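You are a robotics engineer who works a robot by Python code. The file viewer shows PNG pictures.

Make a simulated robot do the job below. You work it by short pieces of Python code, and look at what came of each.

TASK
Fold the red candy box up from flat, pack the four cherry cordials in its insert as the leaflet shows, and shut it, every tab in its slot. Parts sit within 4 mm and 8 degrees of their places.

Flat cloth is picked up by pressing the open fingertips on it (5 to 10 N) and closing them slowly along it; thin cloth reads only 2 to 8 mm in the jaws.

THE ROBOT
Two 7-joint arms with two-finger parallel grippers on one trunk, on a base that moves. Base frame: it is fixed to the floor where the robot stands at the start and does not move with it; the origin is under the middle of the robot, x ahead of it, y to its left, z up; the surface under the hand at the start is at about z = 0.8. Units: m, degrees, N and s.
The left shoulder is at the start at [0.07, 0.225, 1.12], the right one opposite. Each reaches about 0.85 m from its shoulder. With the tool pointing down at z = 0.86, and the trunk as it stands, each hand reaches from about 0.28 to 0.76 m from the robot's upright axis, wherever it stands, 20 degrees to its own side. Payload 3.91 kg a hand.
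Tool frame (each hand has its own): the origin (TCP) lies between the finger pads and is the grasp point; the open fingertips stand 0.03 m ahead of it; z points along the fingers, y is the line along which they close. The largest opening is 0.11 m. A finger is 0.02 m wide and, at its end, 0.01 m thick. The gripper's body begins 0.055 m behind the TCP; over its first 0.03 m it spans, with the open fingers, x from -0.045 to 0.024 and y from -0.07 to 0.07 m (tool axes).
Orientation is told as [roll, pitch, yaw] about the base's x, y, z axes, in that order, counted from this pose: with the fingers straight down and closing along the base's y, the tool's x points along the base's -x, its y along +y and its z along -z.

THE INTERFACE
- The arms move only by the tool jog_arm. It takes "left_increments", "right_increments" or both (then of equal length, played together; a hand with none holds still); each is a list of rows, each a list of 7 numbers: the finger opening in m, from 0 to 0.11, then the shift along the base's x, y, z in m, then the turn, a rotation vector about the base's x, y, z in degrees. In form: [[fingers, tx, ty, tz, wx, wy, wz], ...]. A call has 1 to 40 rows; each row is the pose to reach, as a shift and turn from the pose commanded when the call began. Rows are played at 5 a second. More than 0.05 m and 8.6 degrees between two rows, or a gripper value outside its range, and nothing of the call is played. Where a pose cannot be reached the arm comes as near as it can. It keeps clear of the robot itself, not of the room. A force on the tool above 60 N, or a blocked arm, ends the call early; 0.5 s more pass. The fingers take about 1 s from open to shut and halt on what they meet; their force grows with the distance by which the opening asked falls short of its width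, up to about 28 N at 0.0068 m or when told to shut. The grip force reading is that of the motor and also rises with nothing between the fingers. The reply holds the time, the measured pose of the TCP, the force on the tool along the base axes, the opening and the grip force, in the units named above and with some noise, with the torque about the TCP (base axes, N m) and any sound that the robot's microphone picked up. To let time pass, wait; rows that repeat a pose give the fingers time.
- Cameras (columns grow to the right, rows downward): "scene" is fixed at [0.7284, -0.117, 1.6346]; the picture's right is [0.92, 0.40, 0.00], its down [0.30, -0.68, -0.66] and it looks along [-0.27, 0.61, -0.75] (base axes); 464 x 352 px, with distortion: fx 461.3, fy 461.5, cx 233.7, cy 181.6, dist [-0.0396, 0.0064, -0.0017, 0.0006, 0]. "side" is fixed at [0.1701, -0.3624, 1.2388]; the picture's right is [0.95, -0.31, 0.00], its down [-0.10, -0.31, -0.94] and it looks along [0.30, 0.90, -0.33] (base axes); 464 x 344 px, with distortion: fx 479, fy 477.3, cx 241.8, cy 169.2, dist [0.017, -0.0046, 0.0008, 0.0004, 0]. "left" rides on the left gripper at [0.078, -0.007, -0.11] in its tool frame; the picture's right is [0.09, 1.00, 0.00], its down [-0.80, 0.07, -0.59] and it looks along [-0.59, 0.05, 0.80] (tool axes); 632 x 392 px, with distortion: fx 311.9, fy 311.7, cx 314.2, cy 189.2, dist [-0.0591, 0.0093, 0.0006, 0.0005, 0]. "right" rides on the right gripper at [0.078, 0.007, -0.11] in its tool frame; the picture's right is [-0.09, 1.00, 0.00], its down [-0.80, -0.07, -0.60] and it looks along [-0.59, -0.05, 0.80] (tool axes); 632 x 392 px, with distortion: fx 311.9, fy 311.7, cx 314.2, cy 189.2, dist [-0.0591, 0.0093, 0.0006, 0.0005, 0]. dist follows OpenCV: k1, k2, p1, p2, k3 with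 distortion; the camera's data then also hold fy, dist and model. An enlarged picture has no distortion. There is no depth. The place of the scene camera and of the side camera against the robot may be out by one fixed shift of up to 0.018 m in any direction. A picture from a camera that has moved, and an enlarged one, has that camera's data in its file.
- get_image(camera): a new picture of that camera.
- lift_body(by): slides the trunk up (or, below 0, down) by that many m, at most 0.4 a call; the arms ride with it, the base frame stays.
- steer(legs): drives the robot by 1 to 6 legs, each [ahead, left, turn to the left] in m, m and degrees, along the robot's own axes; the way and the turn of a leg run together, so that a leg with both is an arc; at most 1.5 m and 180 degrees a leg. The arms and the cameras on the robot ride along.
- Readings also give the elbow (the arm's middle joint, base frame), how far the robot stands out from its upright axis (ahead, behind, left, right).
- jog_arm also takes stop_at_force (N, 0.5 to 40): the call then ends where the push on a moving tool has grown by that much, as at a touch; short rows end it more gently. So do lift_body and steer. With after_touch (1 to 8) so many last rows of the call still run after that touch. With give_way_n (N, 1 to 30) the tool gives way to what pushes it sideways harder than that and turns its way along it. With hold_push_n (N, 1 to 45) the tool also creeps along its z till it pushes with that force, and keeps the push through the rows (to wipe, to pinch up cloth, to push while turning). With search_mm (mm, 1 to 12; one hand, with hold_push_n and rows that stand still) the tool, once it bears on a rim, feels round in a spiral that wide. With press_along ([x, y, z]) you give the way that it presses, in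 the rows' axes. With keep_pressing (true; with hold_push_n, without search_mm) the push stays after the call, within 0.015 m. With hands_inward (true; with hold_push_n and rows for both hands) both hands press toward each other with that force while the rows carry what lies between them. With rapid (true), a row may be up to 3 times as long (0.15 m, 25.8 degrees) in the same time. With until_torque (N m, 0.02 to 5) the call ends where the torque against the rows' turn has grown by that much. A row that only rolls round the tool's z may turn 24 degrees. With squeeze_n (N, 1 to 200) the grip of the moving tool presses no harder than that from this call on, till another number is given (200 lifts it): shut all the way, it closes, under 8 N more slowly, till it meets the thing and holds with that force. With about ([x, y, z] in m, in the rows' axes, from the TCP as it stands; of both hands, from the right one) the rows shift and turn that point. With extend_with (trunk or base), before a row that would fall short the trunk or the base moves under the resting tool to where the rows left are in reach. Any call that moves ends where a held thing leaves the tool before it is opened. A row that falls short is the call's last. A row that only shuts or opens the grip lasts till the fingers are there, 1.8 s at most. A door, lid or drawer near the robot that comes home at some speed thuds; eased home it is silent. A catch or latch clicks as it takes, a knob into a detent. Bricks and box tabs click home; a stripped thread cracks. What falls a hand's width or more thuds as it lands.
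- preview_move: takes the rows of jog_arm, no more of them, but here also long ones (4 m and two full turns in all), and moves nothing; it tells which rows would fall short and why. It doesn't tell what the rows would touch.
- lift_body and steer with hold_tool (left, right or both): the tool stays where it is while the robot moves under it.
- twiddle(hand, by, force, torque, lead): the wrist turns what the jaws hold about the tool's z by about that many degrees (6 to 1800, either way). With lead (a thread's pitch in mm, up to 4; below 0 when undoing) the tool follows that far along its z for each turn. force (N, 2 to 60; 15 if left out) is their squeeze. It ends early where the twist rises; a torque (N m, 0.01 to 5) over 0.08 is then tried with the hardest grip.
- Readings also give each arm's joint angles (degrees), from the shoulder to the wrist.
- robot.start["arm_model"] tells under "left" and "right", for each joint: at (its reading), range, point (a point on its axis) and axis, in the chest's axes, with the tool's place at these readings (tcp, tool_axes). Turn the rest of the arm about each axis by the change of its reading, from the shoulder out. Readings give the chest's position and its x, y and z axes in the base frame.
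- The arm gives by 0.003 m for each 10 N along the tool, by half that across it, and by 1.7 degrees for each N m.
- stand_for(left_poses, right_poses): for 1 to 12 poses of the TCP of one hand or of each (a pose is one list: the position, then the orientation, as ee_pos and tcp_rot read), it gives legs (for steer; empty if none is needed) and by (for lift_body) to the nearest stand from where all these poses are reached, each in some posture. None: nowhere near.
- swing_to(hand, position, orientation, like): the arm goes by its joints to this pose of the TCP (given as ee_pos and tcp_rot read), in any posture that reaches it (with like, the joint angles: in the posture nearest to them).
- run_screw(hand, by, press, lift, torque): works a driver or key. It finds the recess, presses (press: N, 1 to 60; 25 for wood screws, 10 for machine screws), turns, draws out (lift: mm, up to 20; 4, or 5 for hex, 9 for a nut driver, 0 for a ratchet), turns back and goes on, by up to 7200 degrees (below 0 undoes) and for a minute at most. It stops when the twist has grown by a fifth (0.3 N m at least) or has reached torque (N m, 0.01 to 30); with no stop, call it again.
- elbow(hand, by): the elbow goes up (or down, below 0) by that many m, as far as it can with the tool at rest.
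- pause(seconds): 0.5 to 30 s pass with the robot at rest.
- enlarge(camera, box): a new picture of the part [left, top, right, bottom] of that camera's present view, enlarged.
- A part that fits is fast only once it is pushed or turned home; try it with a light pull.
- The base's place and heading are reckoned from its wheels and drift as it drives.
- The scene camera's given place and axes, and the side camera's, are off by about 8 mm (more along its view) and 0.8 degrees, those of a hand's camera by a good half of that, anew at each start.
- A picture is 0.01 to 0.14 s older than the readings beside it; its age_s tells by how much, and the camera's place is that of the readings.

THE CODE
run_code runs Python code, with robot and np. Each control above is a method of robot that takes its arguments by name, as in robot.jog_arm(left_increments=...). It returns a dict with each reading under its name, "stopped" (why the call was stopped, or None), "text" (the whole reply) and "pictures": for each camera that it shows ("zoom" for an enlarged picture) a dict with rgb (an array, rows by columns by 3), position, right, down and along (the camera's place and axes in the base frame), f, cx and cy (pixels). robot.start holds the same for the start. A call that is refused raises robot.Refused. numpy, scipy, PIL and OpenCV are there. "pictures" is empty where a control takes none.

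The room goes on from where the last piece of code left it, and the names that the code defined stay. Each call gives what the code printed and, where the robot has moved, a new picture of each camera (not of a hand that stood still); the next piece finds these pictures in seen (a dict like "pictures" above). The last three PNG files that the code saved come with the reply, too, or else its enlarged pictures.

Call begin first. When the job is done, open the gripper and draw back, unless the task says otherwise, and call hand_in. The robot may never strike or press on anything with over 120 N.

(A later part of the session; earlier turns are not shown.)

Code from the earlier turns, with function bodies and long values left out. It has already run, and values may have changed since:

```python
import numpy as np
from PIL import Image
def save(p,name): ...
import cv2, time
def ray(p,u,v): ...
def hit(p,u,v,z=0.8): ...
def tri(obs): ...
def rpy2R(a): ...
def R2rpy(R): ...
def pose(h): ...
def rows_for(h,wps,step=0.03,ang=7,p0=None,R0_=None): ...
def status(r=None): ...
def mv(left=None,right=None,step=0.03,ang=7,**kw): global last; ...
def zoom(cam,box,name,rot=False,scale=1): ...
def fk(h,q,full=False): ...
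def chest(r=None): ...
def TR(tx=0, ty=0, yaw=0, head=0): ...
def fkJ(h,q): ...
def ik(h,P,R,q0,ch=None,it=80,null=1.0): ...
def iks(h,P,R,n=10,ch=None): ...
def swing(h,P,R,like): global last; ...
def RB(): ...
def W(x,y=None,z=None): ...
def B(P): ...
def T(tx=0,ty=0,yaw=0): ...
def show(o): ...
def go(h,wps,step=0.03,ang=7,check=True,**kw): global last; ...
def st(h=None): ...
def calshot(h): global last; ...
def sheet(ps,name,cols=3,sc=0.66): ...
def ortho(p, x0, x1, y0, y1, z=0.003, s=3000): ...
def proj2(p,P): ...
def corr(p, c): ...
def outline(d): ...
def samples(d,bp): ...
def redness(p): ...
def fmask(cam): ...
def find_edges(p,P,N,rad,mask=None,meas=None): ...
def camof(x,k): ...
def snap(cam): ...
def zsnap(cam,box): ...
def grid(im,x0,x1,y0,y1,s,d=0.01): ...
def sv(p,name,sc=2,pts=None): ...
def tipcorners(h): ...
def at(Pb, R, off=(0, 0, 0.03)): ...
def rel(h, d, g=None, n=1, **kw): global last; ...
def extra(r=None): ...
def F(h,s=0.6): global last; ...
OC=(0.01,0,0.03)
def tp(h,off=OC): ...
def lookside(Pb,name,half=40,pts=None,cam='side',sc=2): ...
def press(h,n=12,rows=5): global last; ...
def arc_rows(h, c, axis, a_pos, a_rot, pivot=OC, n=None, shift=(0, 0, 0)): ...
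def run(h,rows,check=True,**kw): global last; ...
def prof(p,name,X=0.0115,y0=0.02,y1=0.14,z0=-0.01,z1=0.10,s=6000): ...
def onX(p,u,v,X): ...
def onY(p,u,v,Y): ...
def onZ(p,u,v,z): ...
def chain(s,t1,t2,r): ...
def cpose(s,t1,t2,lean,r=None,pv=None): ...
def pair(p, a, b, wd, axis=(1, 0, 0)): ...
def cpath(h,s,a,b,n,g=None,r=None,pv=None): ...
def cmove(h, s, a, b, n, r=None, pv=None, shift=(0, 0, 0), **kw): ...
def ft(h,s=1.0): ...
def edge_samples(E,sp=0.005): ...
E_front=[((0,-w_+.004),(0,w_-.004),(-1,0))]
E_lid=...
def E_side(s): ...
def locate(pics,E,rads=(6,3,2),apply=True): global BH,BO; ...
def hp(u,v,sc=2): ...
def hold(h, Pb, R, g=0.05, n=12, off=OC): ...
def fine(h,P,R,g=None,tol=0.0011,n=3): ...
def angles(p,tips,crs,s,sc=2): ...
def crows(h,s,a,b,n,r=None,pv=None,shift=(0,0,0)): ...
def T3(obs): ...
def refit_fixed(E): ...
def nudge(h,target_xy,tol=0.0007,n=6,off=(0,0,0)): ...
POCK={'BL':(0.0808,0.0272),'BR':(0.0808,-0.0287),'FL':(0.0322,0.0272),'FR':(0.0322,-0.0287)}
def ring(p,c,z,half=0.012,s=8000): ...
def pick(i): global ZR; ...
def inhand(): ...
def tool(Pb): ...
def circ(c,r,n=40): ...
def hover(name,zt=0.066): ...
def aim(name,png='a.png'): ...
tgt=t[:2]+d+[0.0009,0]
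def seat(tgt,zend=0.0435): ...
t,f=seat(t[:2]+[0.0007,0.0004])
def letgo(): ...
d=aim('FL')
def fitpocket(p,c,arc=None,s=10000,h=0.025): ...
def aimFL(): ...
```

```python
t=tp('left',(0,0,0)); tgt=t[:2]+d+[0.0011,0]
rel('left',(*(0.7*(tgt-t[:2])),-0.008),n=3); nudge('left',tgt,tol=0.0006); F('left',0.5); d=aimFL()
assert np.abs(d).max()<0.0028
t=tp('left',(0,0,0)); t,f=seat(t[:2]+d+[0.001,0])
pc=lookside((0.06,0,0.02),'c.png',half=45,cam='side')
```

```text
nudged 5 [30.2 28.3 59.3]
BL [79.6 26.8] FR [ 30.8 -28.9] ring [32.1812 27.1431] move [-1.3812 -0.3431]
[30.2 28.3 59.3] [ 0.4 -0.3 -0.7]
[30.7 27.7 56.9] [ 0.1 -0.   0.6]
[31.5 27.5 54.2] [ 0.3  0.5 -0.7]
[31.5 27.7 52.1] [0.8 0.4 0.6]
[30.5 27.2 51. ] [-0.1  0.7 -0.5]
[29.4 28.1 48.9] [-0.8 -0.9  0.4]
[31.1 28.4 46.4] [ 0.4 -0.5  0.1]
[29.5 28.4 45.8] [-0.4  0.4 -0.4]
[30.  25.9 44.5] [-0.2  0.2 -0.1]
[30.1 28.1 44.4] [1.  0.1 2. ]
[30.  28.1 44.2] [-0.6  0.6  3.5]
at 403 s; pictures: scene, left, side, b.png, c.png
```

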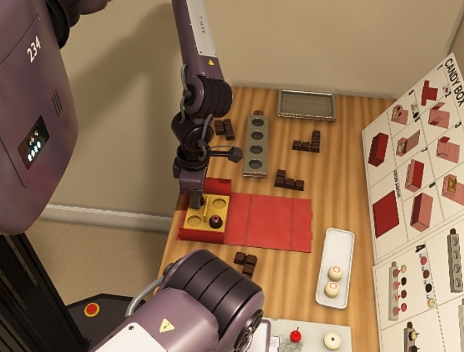

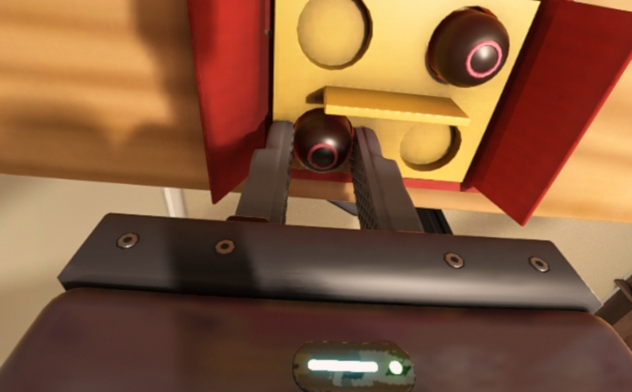

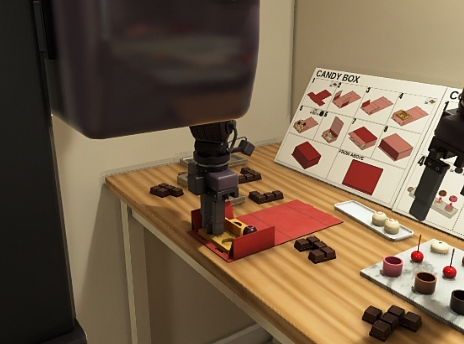

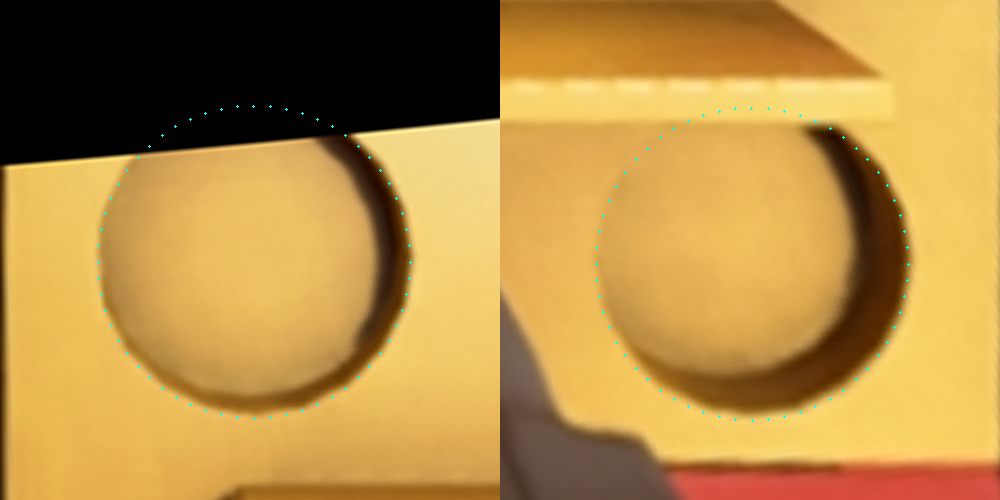

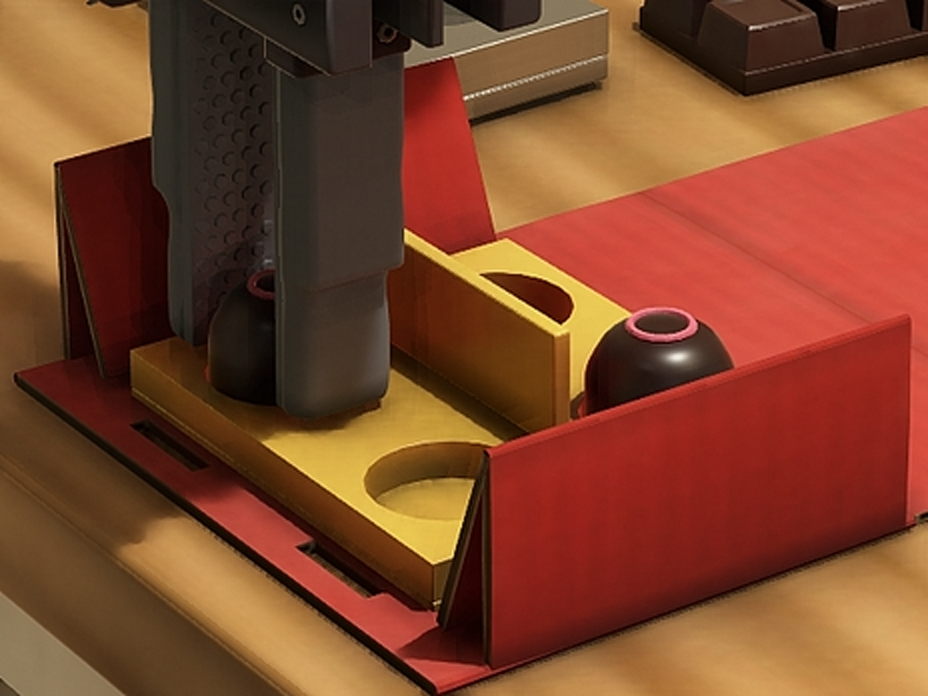

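```python
letgo()
go('left',[(W(0.20,-0.07,0.105),T(0,0,-135),0.042),(W(0.33,-0.12,0.10),T(0,0,-95))],step=0.025)
pick(2); oh=inhand()
hover('FR')
def aimFR():
    p=snap('left'); t=tp('left',(0,0,0)); xy,r,sc=ring(p,t,t[2]-ZR)
    a,i1=fitpocket(p,POCK['BL'],arc=(-20,200)); fr=a+[-0.0488,-0.0557]
    i2=np.ascontiguousarray(ortho(p,fr[0]-.025,fr[0]+.025,fr[1]-.025,fr[1]+.025,z=0.0133,s=10000))
    for x in np.linspace(0,6.28,60): cv2.circle(i2,(int(250+156*np.cos(x)),int(250+156*np.sin(x))),1,(0,255,255),-1)
    Image.fromarray(np.hstack([i1[:500],i2[:500]])).save('b.png')
    print('BL',a*1000,'FR',fr*1000,'ring',xy*1000,r,sc,'move',(fr-xy)*1000); return fr-xy
d=aimFR()
pc=lookside((0.06,0,0.02),'c.png',half=45,cam='side')
```

```text
ring [ 339.7105 -128.0181] 0.005799999999999999 0.18603265812267872
err [-0.6619 -0.5743 -2.1   ]
left B [ 340.8 -128.2   42.7] tip [ 340.7 -128.3   12.7] rpy [ -0.3  -0.3 -94.9] F [ 0.1 -0.3 -0.2] w 0.0428 g 0.0 q [72, -1, -101, 28, -69, 1, 27]
left B [ 340.4 -128.    42.8] tip [ 340.3 -128.    12.8] rpy [ -0.2   0.  -94.9] F [-0.6 -0.1  0.7] w 0.0287 g 3.8 q [72, -1, -101, 28, -69, 1, 27]
left B [ 334.7 -129.    99.8] tip [ 334.5 -128.9   69.8] rpy [ -0.4   0.1 -94.8] F [-0.3  1.   0.5] w 0.0287 g 3.0 q [77, 6, -96, 44, -76, -3, 33]
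in hand [ 0.5722  1.1583 11.2932] 0.005799999999999999 0.15476187013559636
BL [79.8 27.2] FR [ 31.  -28.5] ring [ 37.7768 -28.4846] 0.005599999999999999 0.21675535754817277 move [-6.7768 -0.0154]
at 430 s; pictures: scene, left, side, b.png, c.png
```

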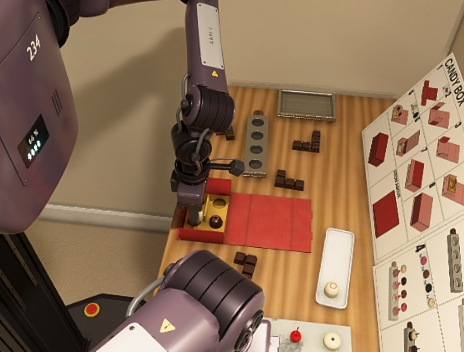

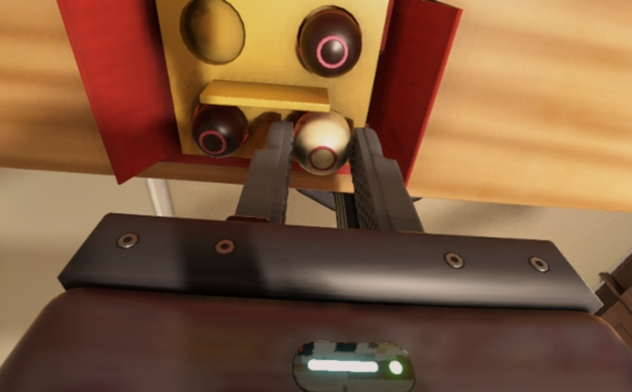

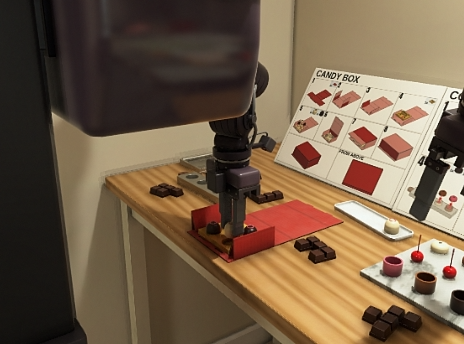

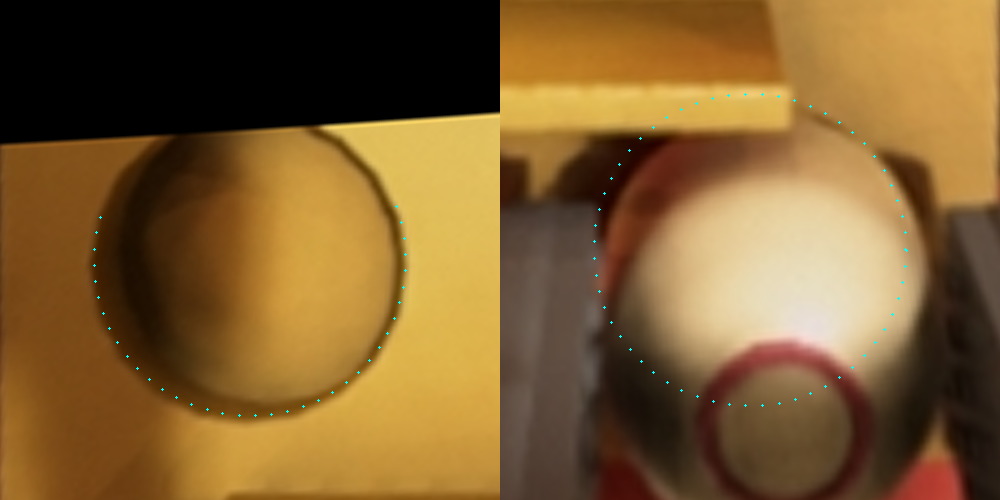

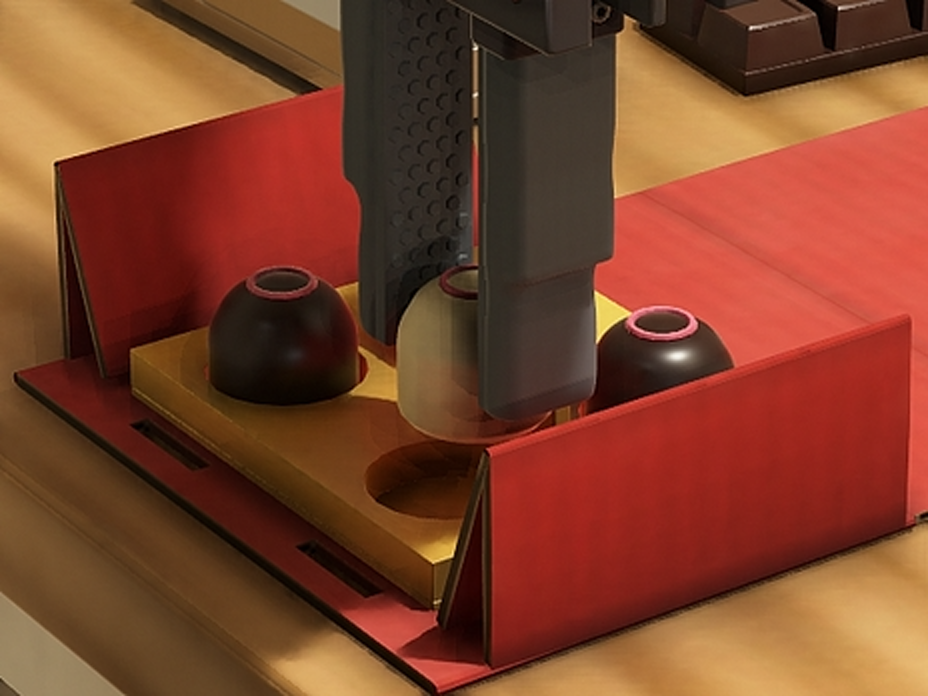

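```python
t=tp('left',(0,0,0)); tgt=t[:2]+d+[0.0011,0]
rel('left',(*(0.7*(tgt-t[:2])),0),n=2); rel('left',(0,0,-0.008),n=3); nudge('left',tgt,tol=0.0008); F('left',0.5); d=aimFR()
assert np.abs(d).max()<0.0028
t=tp('left',(0,0,0)); t,f=seat(t[:2]+d+[0.001,0])
pc=lookside((0.06,0,0.02),'c.png',half=45,cam='side')
```

```text
nudged 1 [ 33.1 -28.4  56.3]
BL [80.4 27. ] FR [ 31.6 -28.7] ring [ 33.4686 -28.8218] 0.005799999999999999 0.21982686458224013 move [-1.8686  0.1218]
[ 33.2 -28.3  56.4] [-0.8  0.  -0.4]
[ 33.  -27.9  53.2] [-0.3  0.1 -0.4]
[ 32.  -27.7  52.3] [-0.9 -1.2 -0.6]
[ 33.2 -29.1  51.4] [-1.4  0.5  0.9]
[ 33.3 -27.   48.4] [-0.   0.6  0.1]
[ 33.3 -28.4  47.3] [-0.1 -0.7 -0.8]
[ 32.7 -28.2  46. ] [ 0.4 -0.2 -0.6]
[ 32.7 -28.9  45.1] [-0.1  0.3 -0.9]
[ 32.6 -28.1  44.5] [0.5 0.3 0.6]
[ 32.5 -28.2  44.3] [0.1 0.3 4.2]
at 442 s; pictures: scene, left, side, b.png, c.png
```

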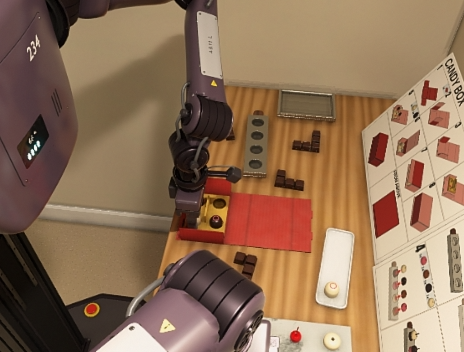

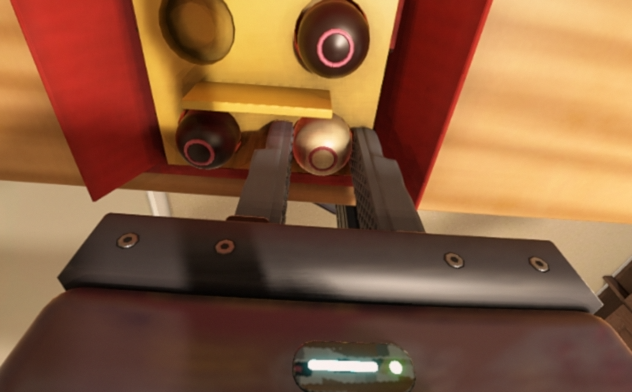

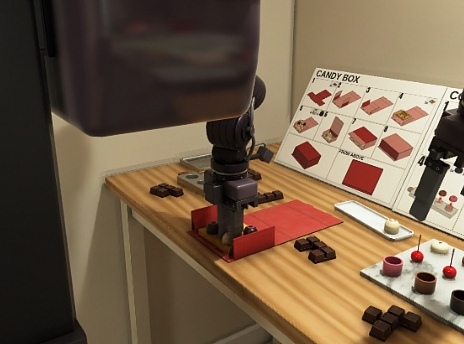

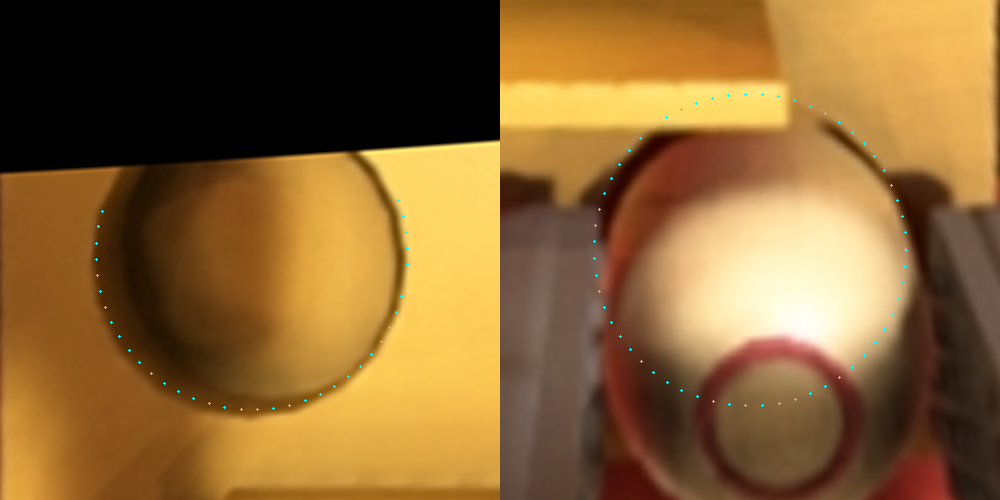

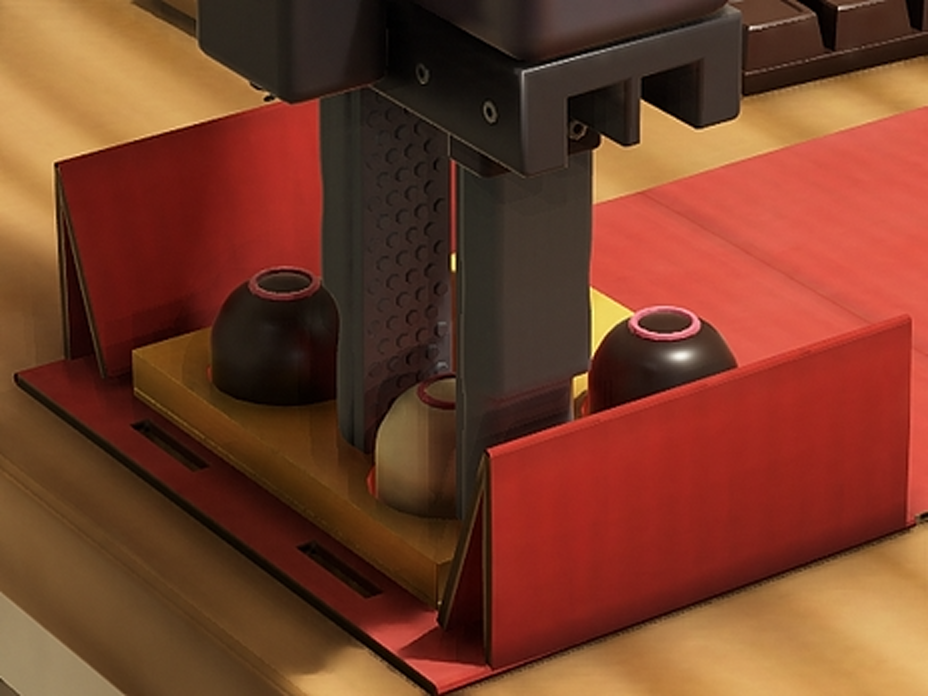

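```python
letgo()
go('left',[(W(0.20,-0.08,0.105),T(0,0,-135),0.042),(W(0.32,-0.15,0.10),T(0,0,-95))],step=0.025)
pick(3); oh=inhand()
hover('BL'); d=aim('BL')
pc=lookside((0.06,0,0.02),'c.png',half=45,cam='side')
```

```text
ring [ 332.375  -164.0699] 0.005799999999999999 0.17652145580337597
err [-0.347  -0.4603 -1.8   ]
left B [ 330.  -162.4   42.8] tip [ 329.9 -162.4   12.8] rpy [ -0.2  -0.1 -95.4] F [-0.   0.3 -0.2] w 0.0419 g 0.0 q [72, -5, -102, 28, -69, 1, 30]
left B [ 331.6 -162.9   44.6] tip [ 331.7 -162.8   14.6] rpy [  0.1   0.2 -95.2] F [0.4 1.2 1.3] w 0.0282 g 6.7 q [72, -5, -102, 28, -69, 0, 30]
left B [ 327.5 -163.1  100.1] tip [ 327.6 -163.    70.1] rpy [  0.1   0.1 -95.2] F [-0.5 -0.4  0.3] w 0.0282 g 6.9 q [78, 2, -97, 43, -75, -3, 36]
in hand [-5.2514  0.4509 13.0917] 0.005799999999999999 0.18972992595538
ring [79.9347 26.2558] pocket [81.2 27.2] move [1.2653 0.9442] tcp [83.4347 27.0058 66.9   ] score 1.7524248069720803
at 466 s; pictures: scene, left, side, a.png, c.png
```

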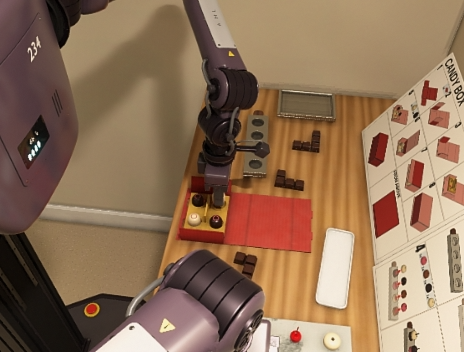

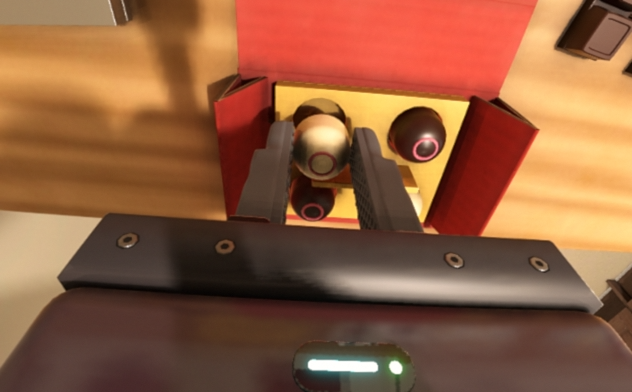

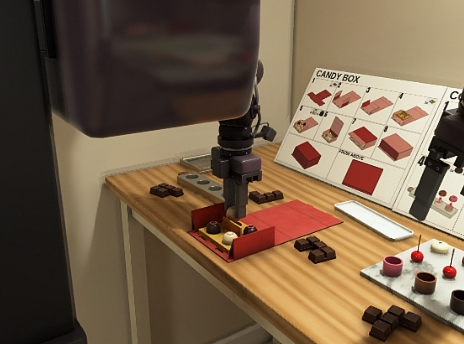

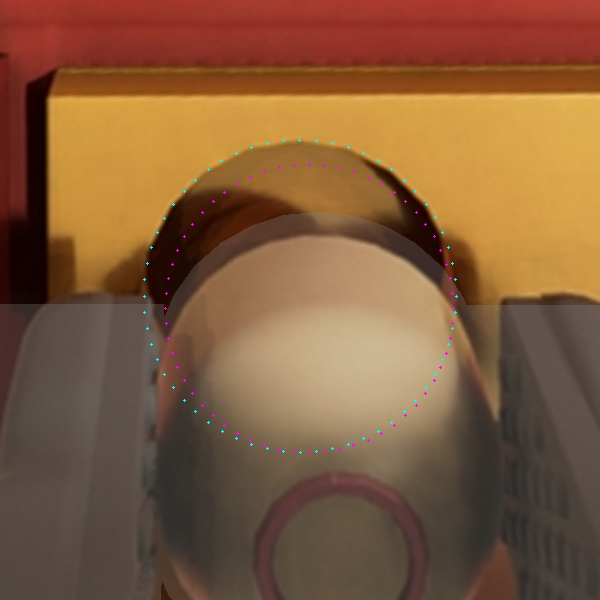

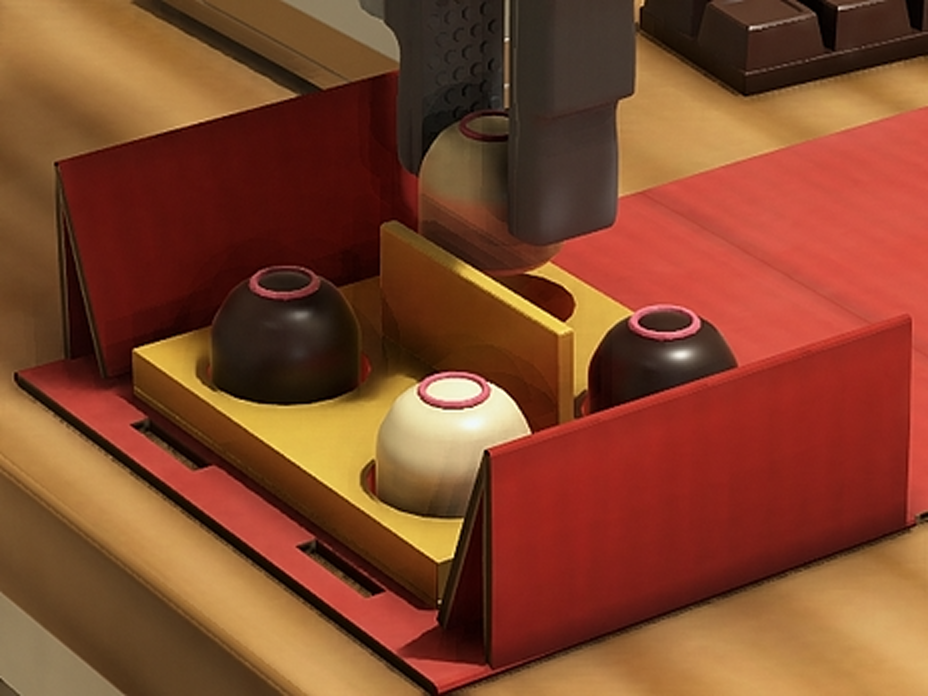

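```python
t=tp('left',(0,0,0)); tgt=t[:2]+d+[0.0006,0]
rel('left',(*(0.6*(tgt-t[:2])),-0.007),n=3); nudge('left',tgt,tol=0.0008); F('left',0.5); d=aim('BL')
assert np.abs(d).max()<0.0028
t=tp('left',(0,0,0)); t,f=seat(t[:2]+d+[0.0006,0],zend=0.0445)
assert t[2]<0.048
letgo()
go('left',[(W(0.05,0.06,0.13),T(-10,0,-135),0.09),(W(0.058,0.05,0.13),T(-5,0,-90),0.10)]); st()
pl=snap('left'); sv(pl,'a.png',2)
pc=lookside((0.06,0,0.02),'c.png',half=45,cam='side')
pc=lookside((0.06,0,0.02),'b.png',half=45,cam='scene')
```

```text
nudged 2 [84.6 28.  58.7]
ring [82.6819 27.1027] pocket [82.2 27.2] move [-0.4819  0.0973] tcp [84.6819 27.9777 58.8   ] score 1.5714758570002878
[84.7 27.9 58.8] [-0.4 -0.2 -0.9]
[84.4 27.7 57. ] [-0.9 -0.8 -0.4]
[85.2 27.3 54.6] [0.  0.1 0.1]
[85.  28.5 53.6] [-0.4  0.2  0.1]
[85.6 28.  52.3] [-0.  -0.8 -1.1]
[86.2 28.9 48.7] [0.1 0.5 0. ]
[83.1 29.3 46.9] [ 0.6  0.2 -0.8]
[84.8 27.5 45. ] [0.3 0.5 0.5]
[84.9 27.5 44.9] [0.8 1.2 2.2]
left B [ 58.6  47.7 129.7] tip [58.7 45.3 99.8] rpy [  0.2  -4.6 -89.8] F [-0.1 -0.2 -0.4] w 0.0995 g 0.1 q [78, 74, -104, 130, -68, -16, 52]
right B [ 146.8 -382.8  208.3] tip [ 146.8 -375.   179.3] rpy [  0.  -15.1  90.4] F [0.1 0.1 0.6] w 0.1077 g 0.2 q [96, 60, -105, 120, -67, 5, 59]
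at 485 s; pictures: scene, left, side, a.png, c.png, b.png
```

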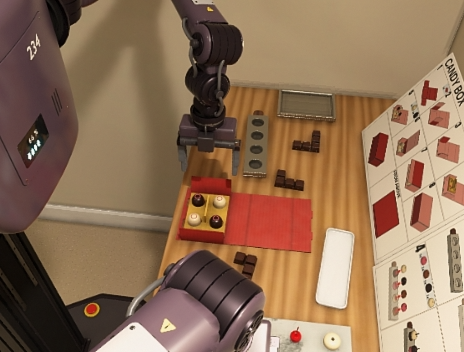

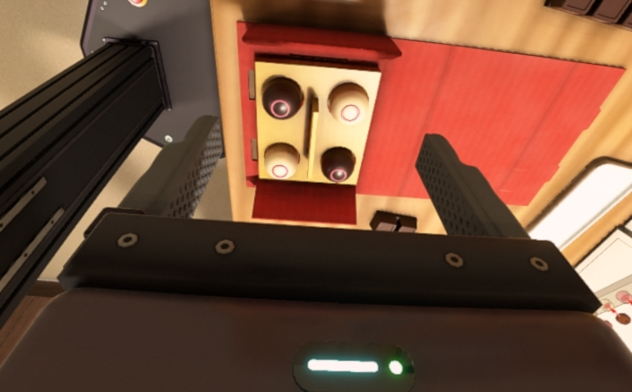

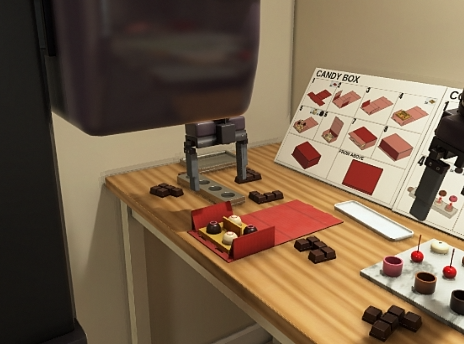

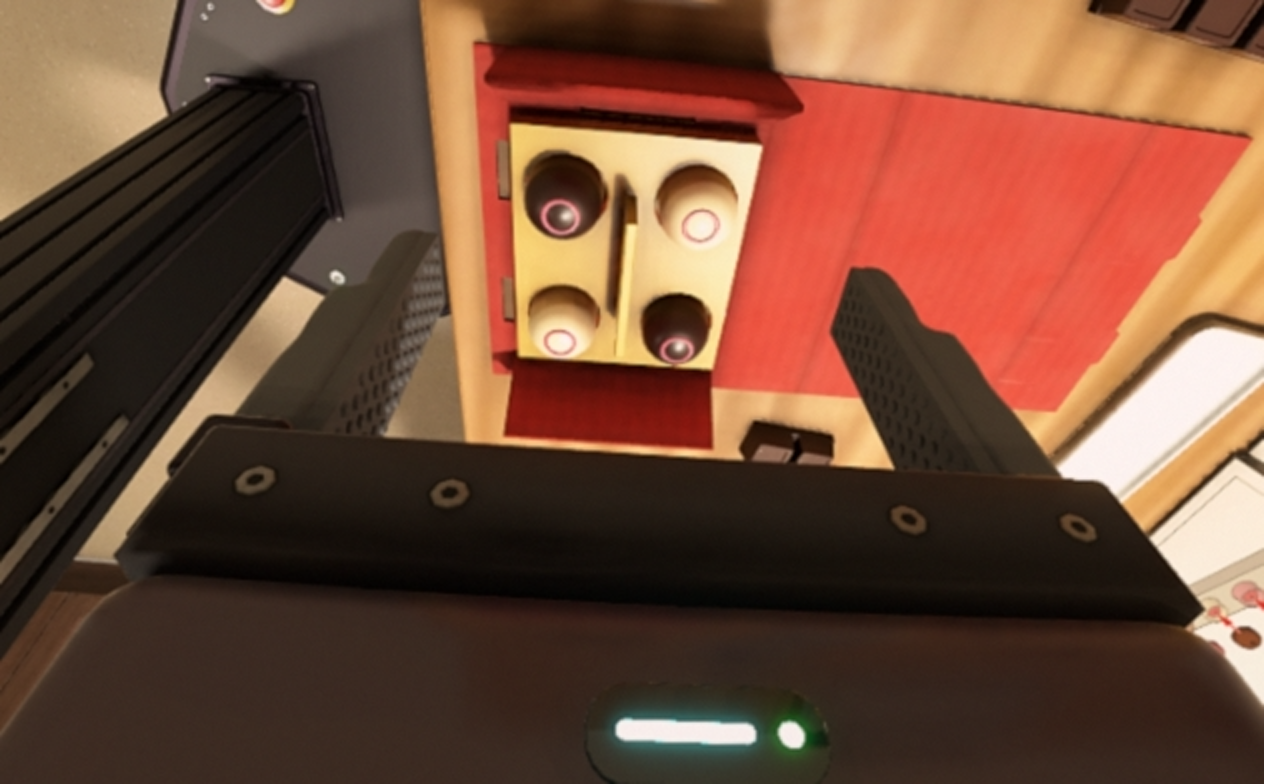

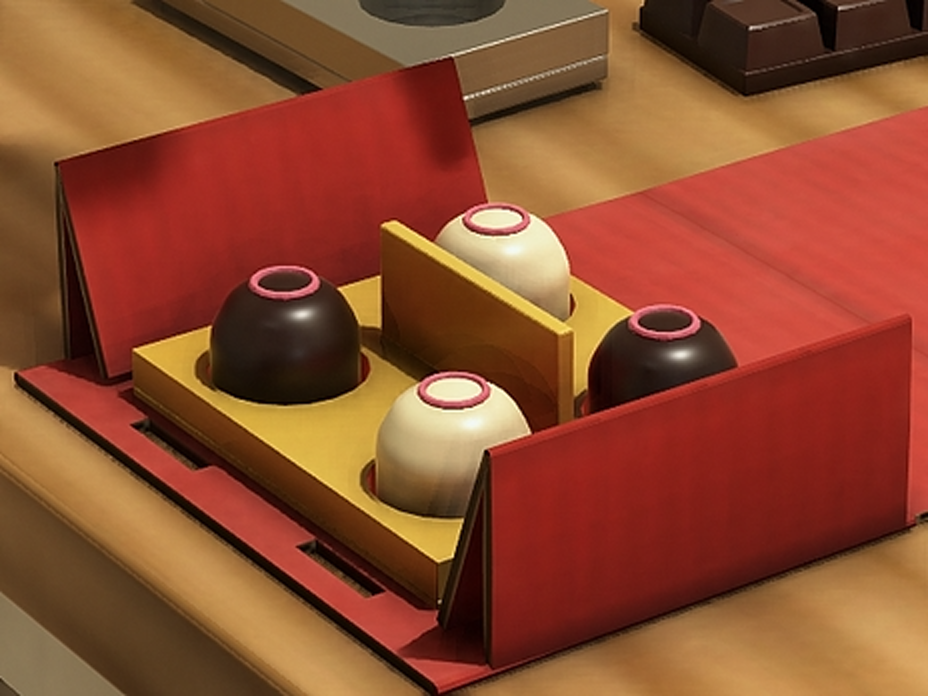

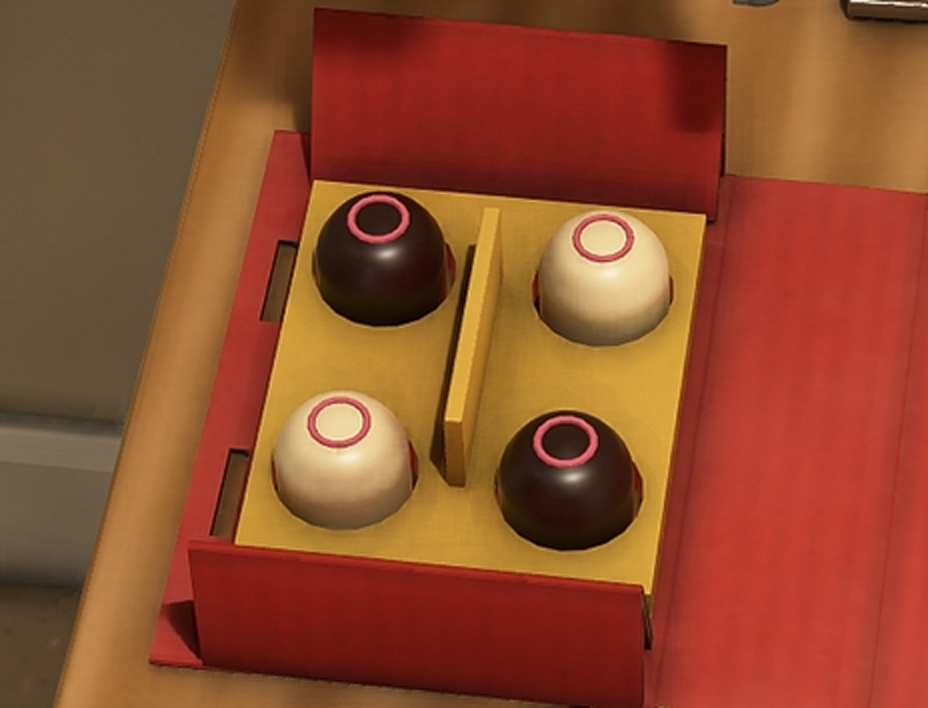

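```python
PACKED={'left':pl,'scene':pc}
c0,C0=chest(); print(B(c0))
def best_ik(h,P,R,ch,seeds):
    best=None
    for q0 in seeds:
        q,e,m,pts=ik(h,P,R,q0,ch,it=45)
        if e<0.001 and (best is None or m>best[1]): best=(q,m,pts)
    return best
seeds=[[75,30,-110,90,-55,0,-20],[75,30,-110,90,-55,0,110]]
tests=[('H1L','left',at((0.188,0,0.003),T(0,-30,0),OC),T(0,-30,0)),
('W1R','right',at((0.307,0,0.0),T(0,0,180)),T(0,0,180)),('W1bR','right',at((0.30,0,0.01),T(0,15,180)),T(0,15,180)),('W1cR','right',at((0.234,0,0.03),T(0,15,180)),T(0,15,180)),
('H2','left',at((0.04,0.074,0.045),T(-40,0,-90),OC),T(-40,0,-90)),
('W2a','right',W(0.245,-0.02,0.045),T(0,-8,90)),('W2b','right',W(0.18,-0.02,0.125),T(0,-50,90)),('W2c','right',W(0.12,-0.02,0.148),T(0,-80,90)),
('W3a','right',at((0.245,0,0.05),T(0,0,180)),T(0,0,180)),('W3b','right',at((0.12,0,0.135),T(0,0,180)),T(0,0,180)),('W3c','right',at((0.03,0,0.048),T(0,0,180)),T(0,0,180))]
t0=time.time()
for X,Y,H in[(-0.25,-0.08,1.32),(-0.30,-0.08,1.30),(-0.33,-0.08,1.25),(-0.25,-0.03,1.32)]:
    ch=(np.array([*W(X,Y,0)[:2],H]),C0); out=[]
    for n,h,P,R in tests:
        b=best_ik(h,P,R,ch,seeds); out.append((n,None if b is None else round(b[1])))
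    print(X,Y,H,out)
print(time.time()-t0)
```

```text
[-0.2523 -0.2033  0.5065]
-0.25 -0.08 1.32 [('H1L', 41), ('W1R', None), ('W1bR', None), ('W1cR', None), ('H2', 27), ('W2a', 18), ('W2b', 30), ('W2c', 3), ('W3a', 9), ('W3b', 17), ('W3c', 15)]
-0.3 -0.08 1.3 [('H1L', 47), ('W1R', None), ('W1bR', None), ('W1cR', None), ('H2', 31), ('W2a', 12), ('W2b', 35), ('W2c', 10), ('W3a', None), ('W3b', 16), ('W3c', 16)]
-0.33 -0.08 1.25 [('H1L', 30), ('W1R', None), ('W1bR', None), ('W1cR', None), ('H2', 30), ('W2a', 8), ('W2b', 32), ('W2c', 12), ('W3a', None), ('W3b', 15), ('W3c', 17)]
-0.25 -0.03 1.32 [('H1L', 46), ('W1R', 0), ('W1bR', None), ('W1cR', 4), ('H2', 26), ('W2a', 25), ('W2b', 32), ('W2c', 15), ('W3a', 19), ('W3b', 24), ('W3c', 22)]
3.397918224334717
at 485 s; pictures: none, as the robot has not moved
```

```python
t1s=[('H1L','left',at((0.188,0,0.003),T(0,-30,0),OC),T(0,-30,0)),
('W1R','right',at((0.307,0,0.0),T(0,0,180)),T(0,0,180)),('W1bR','right',at((0.30,0,0.01),T(0,15,180)),T(0,15,180)),('W1cR','right',at((0.234,0,0.03),T(0,15,180)),T(0,15,180)),
('H1R','right',at((0.188,0,0.003),T(0,-30,0),OC),T(0,-30,0)),
('W1L','left',at((0.307,0,0.0),T(0,0,180)),T(0,0,180)),('W1bL','left',at((0.30,0,0.01),T(0,15,180)),T(0,15,180)),('W1cL','left',at((0.234,0,0.03),T(0,15,180)),T(0,15,180))]
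seeds=[[75,30,-110,90,-55,0,-20],[75,30,-110,90,-55,0,110],[10,10,-20,85,-20,-60,0]]
for X,Y,H in[(-0.252,-0.203,1.306),(-0.25,-0.09,1.24),(-0.22,-0.09,1.24),(-0.22,-0.09,1.30),(-0.25,-0.14,1.28)]:
    ch=(np.array([*W(X,Y,0)[:2],H]),C0); out=[]
    for n,h,P,R in t1s:
        b=best_ik(h,P,R,ch,seeds); out.append((n,None if b is None else (round(b[1]),b[0].round(0).astype(int).tolist() if n in('H1R','H1L') else int(b[0][3]))))
    print(X,Y,H,out)
```

```text
-0.252 -0.203 1.306 [('H1L', (34, [40, 59, -84, 110, -24, -50, 106])), ('W1R', None), ('W1bR', None), ('W1cR', None), ('H1R', (8, [36, -15, -80, 58, -13, -73, 93])), ('W1L', (26, 58)), ('W1bL', (14, 22)), ('W1cL', (20, 66))]
-0.25 -0.09 1.24 [('H1L', (28, [0, 25, -44, 116, 21, -77, 28])), ('W1R', (3, 28)), ('W1bR', None), ('W1cR', None), ('H1R', (28, [32, 5, -65, 90, -45, -85, 110])), ('W1L', (23, 64)), ('W1bL', (12, 38)), ('W1cL', (19, 71))]
-0.22 -0.09 1.24 [('H1L', (24, [0, 31, -51, 120, 27, -77, 31])), ('W1R', (4, 33)), ('W1bR', None), ('W1cR', (3, 48)), ('H1R', (27, [29, 6, -67, 95, -42, -88, 109])), ('W1L', (24, 74)), ('W1bL', (17, 55)), ('W1cL', (20, 80))]
-0.22 -0.09 1.3 [('H1L', (34, [55, 39, -100, 110, -41, -61, 136])), ('W1R', (5, 29)), ('W1bR', None), ('W1cR', (0, 24)), ('H1R', (32, [32, 9, -79, 88, -20, -79, 98])), ('W1L', (25, 65)), ('W1bL', (17, 40)), ('W1cL', (21, 72))]
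-0.25 -0.14 1.28 [('H1L', (32, [62, 47, -103, 112, -40, -53, 133])), ('W1R', None), ('W1bR', None), ('W1cR', None), ('H1R', (21, [35, -2, -76, 77, -26, -79, 101])), ('W1L', (24, 62)), ('W1bL', (13, 33)), ('W1cL', (20, 69))]
at 485 s; pictures: none, as the robot has not moved
```

```python
go('left',[(W(0.16,0.10,0.17),T(-10,0,-120))])
last=robot.steer(legs=[[0,0.09,0]]); extra()
last=robot.lift_body(by=-0.02); extra(); st(); print(last['stands out'])
go('left',[(W(0.20,0.10,0.14),T(-8,0,-100))])
pl=snap('left'); locate([pl],E_front+E_lid,rads=(10,5,3,2)); refit_fixed(E_front+E_lid)
go('left',[(W(0.27,0.14,0.16),T(-8,0,-150))])
Rh=T(0,-30,0); P=at((0.17,-0.10,0.14),Rh,OC)
q,e,m,pts=ik('right',P,Rh,[33,3,-72,85,-30,-80,103]); print(q.round(0),e,m,B(pts[3]))
rows=rows_for('right',[(P,Rh,0.06)]); print(len(rows),robot.preview_move(right_increments=rows)['text'])
```

```text
left B [159.3 192.9 150.2] tip [159.2 187.6 120.7] rpy [   4.9   -9.  -120.6] F [-0.5  0.6 -0.7] w 0.0995 g 0.0 q [88, 73, -102, 110, -71, 3, 7]
right B [ 146.9 -291.3  187.9] tip [ 146.8 -283.5  158.9] rpy [  0.1 -15.   90.2] F [-0.1 -0.6 -0.9] w 0.1077 g 0.1 q [96, 60, -106, 120, -67, 5, 59]
[0.475, 0.265, 0.576, 0.545]
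locate: shift [-1.4 -1.1] turn 0.1 n [90] med 0.08
scene 75 [ 0.   0.1 -0.3 -0.5 -1.4 -0. ]
side 103 [ 0.6  0.2 -0.7 -0.5 -1.2 -1.3]
[ 15.  13. -49. 115. -28. -97.  77.] 2.2270093249357855e-16 18.117241522190582 [-0.0966 -0.3896  0.2178]
14 right hand would fall short: row 13, 14 (row 13: joint 5, 7 at its end (1 is at the shoulder); short by 0.006 m and 3.0 degrees; another posture of the arm reaches the last pose; with extend_with the robot looks for a place from which the rows are in reach)
at 493 s; pictures: scene, right, left, side
```

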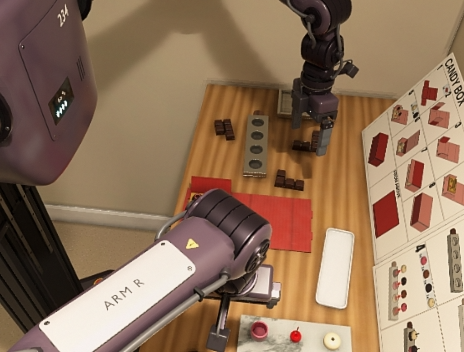

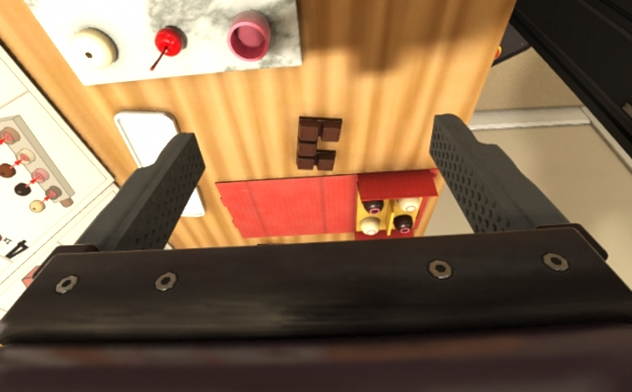

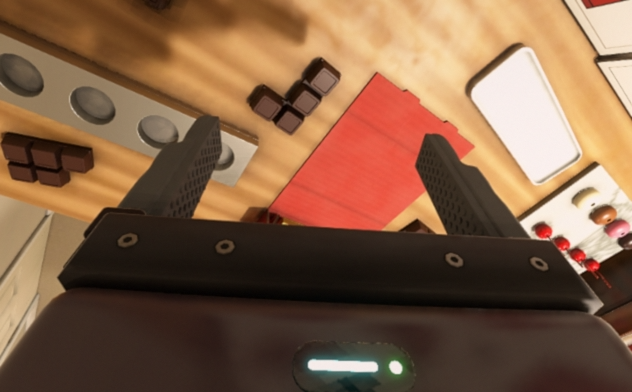

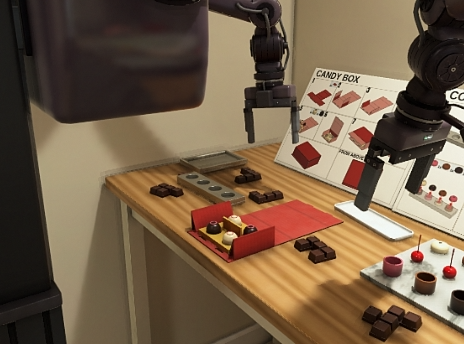

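```python
def handpts(P,R):
    L=[[x,y,z] for x in(-.045,.024) for y in(-.07,.07) for z in(-.055,-.11)]+[[x,y,.03] for x in(-.01,.01) for y in(-.065,.065)]+[[.1,y,z] for y in(-.02,.02) for z in(-.09,-.13)]
    return np.array([B(P+R@np.array(l)) for l in L])
def swingcheck(h,q1):
    c,C=chest(); q0=np.array(last[h+'_joint angles'])
    for s in np.linspace(0,1,7):
        P,R,pts=fk(h,q0+(q1-q0)*s,True); hpn=handpts(c+C@P,C@R)
        print(round(s,2),'tcp',B(c+C@P).round(2),'min z',hpn[:,2].min().round(2),'max X',hpn[:,0].max().round(2),'elbow',B(c+C@pts[3]).round(2))
P=at((0.17,-0.14,0.15),Rh,OC); q,e,m,pts=ik('right',P,Rh,[33,3,-72,85,-30,-80,103]); print(q.round(0),m)
swingcheck('right',q)
```

```text
[  9.  15. -41. 121. -29. -97.  71.] 18.39172455456641
0.0 tcp [ 0.15 -0.29  0.19] min z 0.16 max X 0.22 elbow [-0.02 -0.59  0.5 ]
0.17 tcp [ 0.17 -0.22  0.17] min z 0.13 max X 0.24 elbow [ 0.01 -0.57  0.46]
0.33 tcp [ 0.18 -0.14  0.18] min z 0.13 max X 0.25 elbow [ 0.02 -0.54  0.4 ]
0.5 tcp [ 0.18 -0.09  0.2 ] min z 0.15 max X 0.25 elbow [ 0.01 -0.51  0.34]
0.67 tcp [ 0.19 -0.07  0.21] min z 0.17 max X 0.26 elbow [-0.02 -0.47  0.29]
0.83 tcp [ 0.19 -0.09  0.21] min z 0.18 max X 0.24 elbow [-0.07 -0.44  0.24]
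1.0 tcp [ 0.16 -0.14  0.18] min z 0.15 max X 0.19 elbow [-0.13 -0.4   0.21]
at 493 s; pictures: none, as the robot has not moved
```

```python
swing('right',P,Rh,q); extra(); st()
go('right',[(at((0.19,0.0,0.10),Rh,OC),Rh,0.06)],step=0.02); st('right')
go('right',[(at((0.19,0.0,0.03),Rh,OC),Rh,0.06)],step=0.012); st('right')
print(handpts(*pose('right')).round(3))
pb=lookside((0.13,0,0.05),'b.png',half=75)
```

```text
left B [268.7 140.8 160.1] tip [268.7 136.7 130.4] rpy [   6.8   -3.9 -150.4] F [-0.9  0.1  0.1] w 0.0995 g 0.0 q [88, 49, -102, 87, -72, 6, -22]
right B [ 162.8 -140.8  180.9] tip [ 177.8 -140.8  154.9] rpy [ -0.1 -29.9   0.1] F [ 0.8  0.1 -0.2] w 0.1077 g 0.0 q [8, 15, -40, 122, -29, -97, 71]
right B [183.1   1.6 129.6] tip [198.1   1.7 103.7] rpy [  0.2 -30.2  -0.2] F [ 0.1 -0.   0.7] w 0.0595 g 0.1 q [29, 2, -65, 94, -22, -91, 86]
right B [184.2  -0.7  63.1] tip [199.2  -0.7  37.1] rpy [  0.  -30.1  -0.1] F [ 0.4  0.5 -0.7] w 0.0595 g 0.1 q [32, 5, -73, 86, -17, -81, 90]
[[ 0.195 -0.071  0.133]
 [ 0.168 -0.071  0.181]
 [ 0.196  0.069  0.133]
 [ 0.168  0.069  0.181]
 [ 0.136 -0.071  0.099]
 [ 0.108 -0.071  0.146]
 [ 0.136  0.069  0.099]
 [ 0.108  0.069  0.146]
 [ 0.208 -0.066  0.042]
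 [ 0.208  0.064  0.042]
 [ 0.191 -0.066  0.032]
 [ 0.191  0.064  0.032]
 [ 0.053 -0.021  0.091]
 [ 0.032 -0.021  0.125]
 [ 0.053  0.019  0.091]
 [ 0.033  0.019  0.125]]
at 500 s; pictures: scene, right, side, b.png
```

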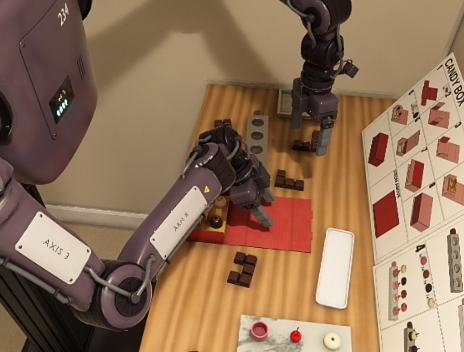

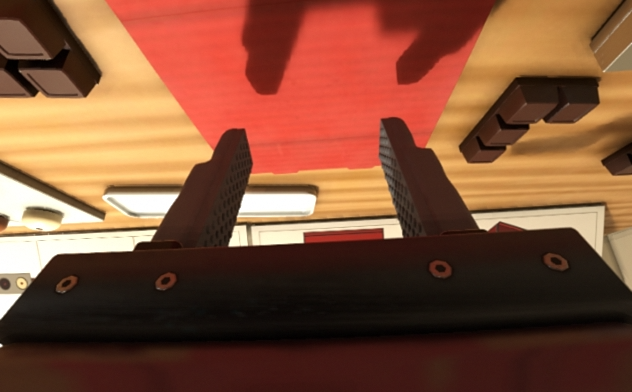

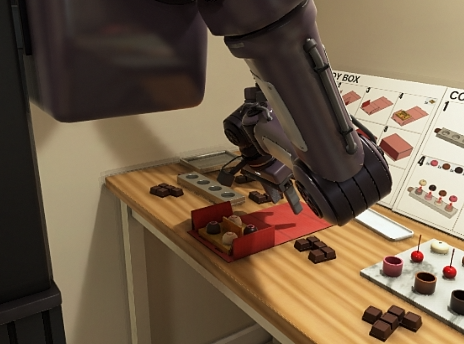

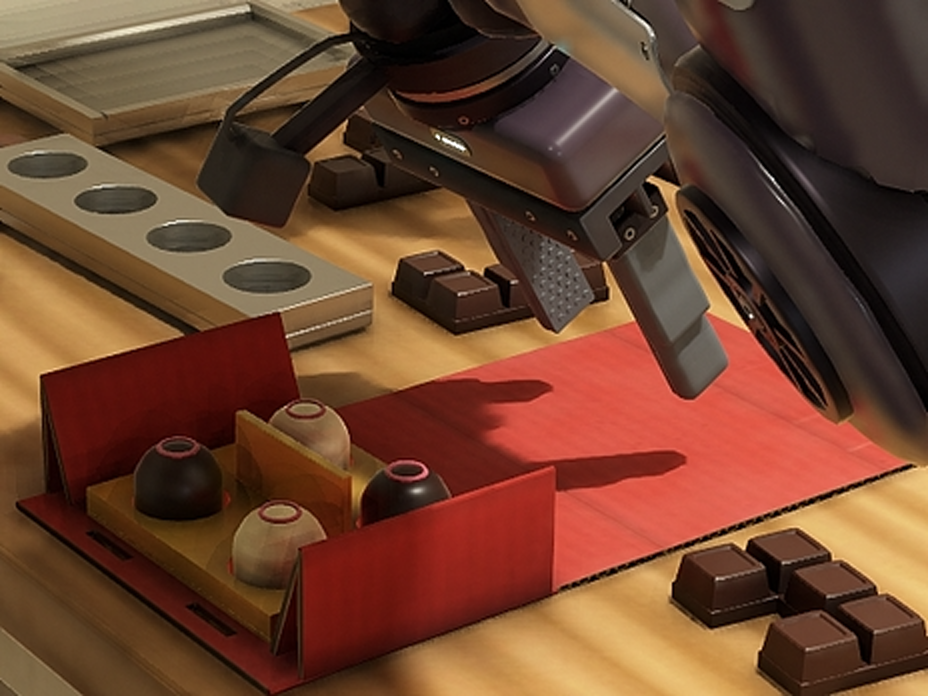

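```python
go('right',[(at((0.188,0.0,0.012),Rh,OC),Rh,0.06)],step=0.006)
hold('right',(0.188,0.0,0.003),Rh,g=0.06,n=18)
Rw=T(0,0,-180); NC=(-0.01,0,0.03)
go('left',[(at((0.30,0.07,0.09),Rw,NC),Rw,0.008),(at((0.301,0.002,0.06),Rw,NC),Rw,0.008)],step=0.02); st('left')
go('left',[(at((0.301,0.002,0.02),Rw,NC),Rw)],step=0.008); F('left',0.5); print(tp('left',NC)*1000)
pl=snap('left'); sv(pl,'a.png',2)
Image.fromarray(grid(ortho(pl,0.24,0.35,-0.08,0.08,z=0.003,s=5000),0.24,0.35,-0.08,0.08,5000)).save('b.png')
```

```text
right B [180.9   1.1  32. ] tip [196.    1.2   6.1] rpy [  0.1 -30.3  -0.2] F [-4.1 -5.3 17. ] w 0.0598 g 0.9 q [33, 4, -78, 81, -14, -77, 91]
left B [309.9  -0.4  92. ] tip [309.9  -0.4  62. ] rpy [   0.    -0.1 -179.8] F [ 0.6 -0.1  0.3] w 0.0716 g 0.1 q [83, 16, -108, 62, -69, 3, -41]
[301.963   2.652  19.571]
at 510 s; pictures: scene, right, left, side, a.png, b.png
```

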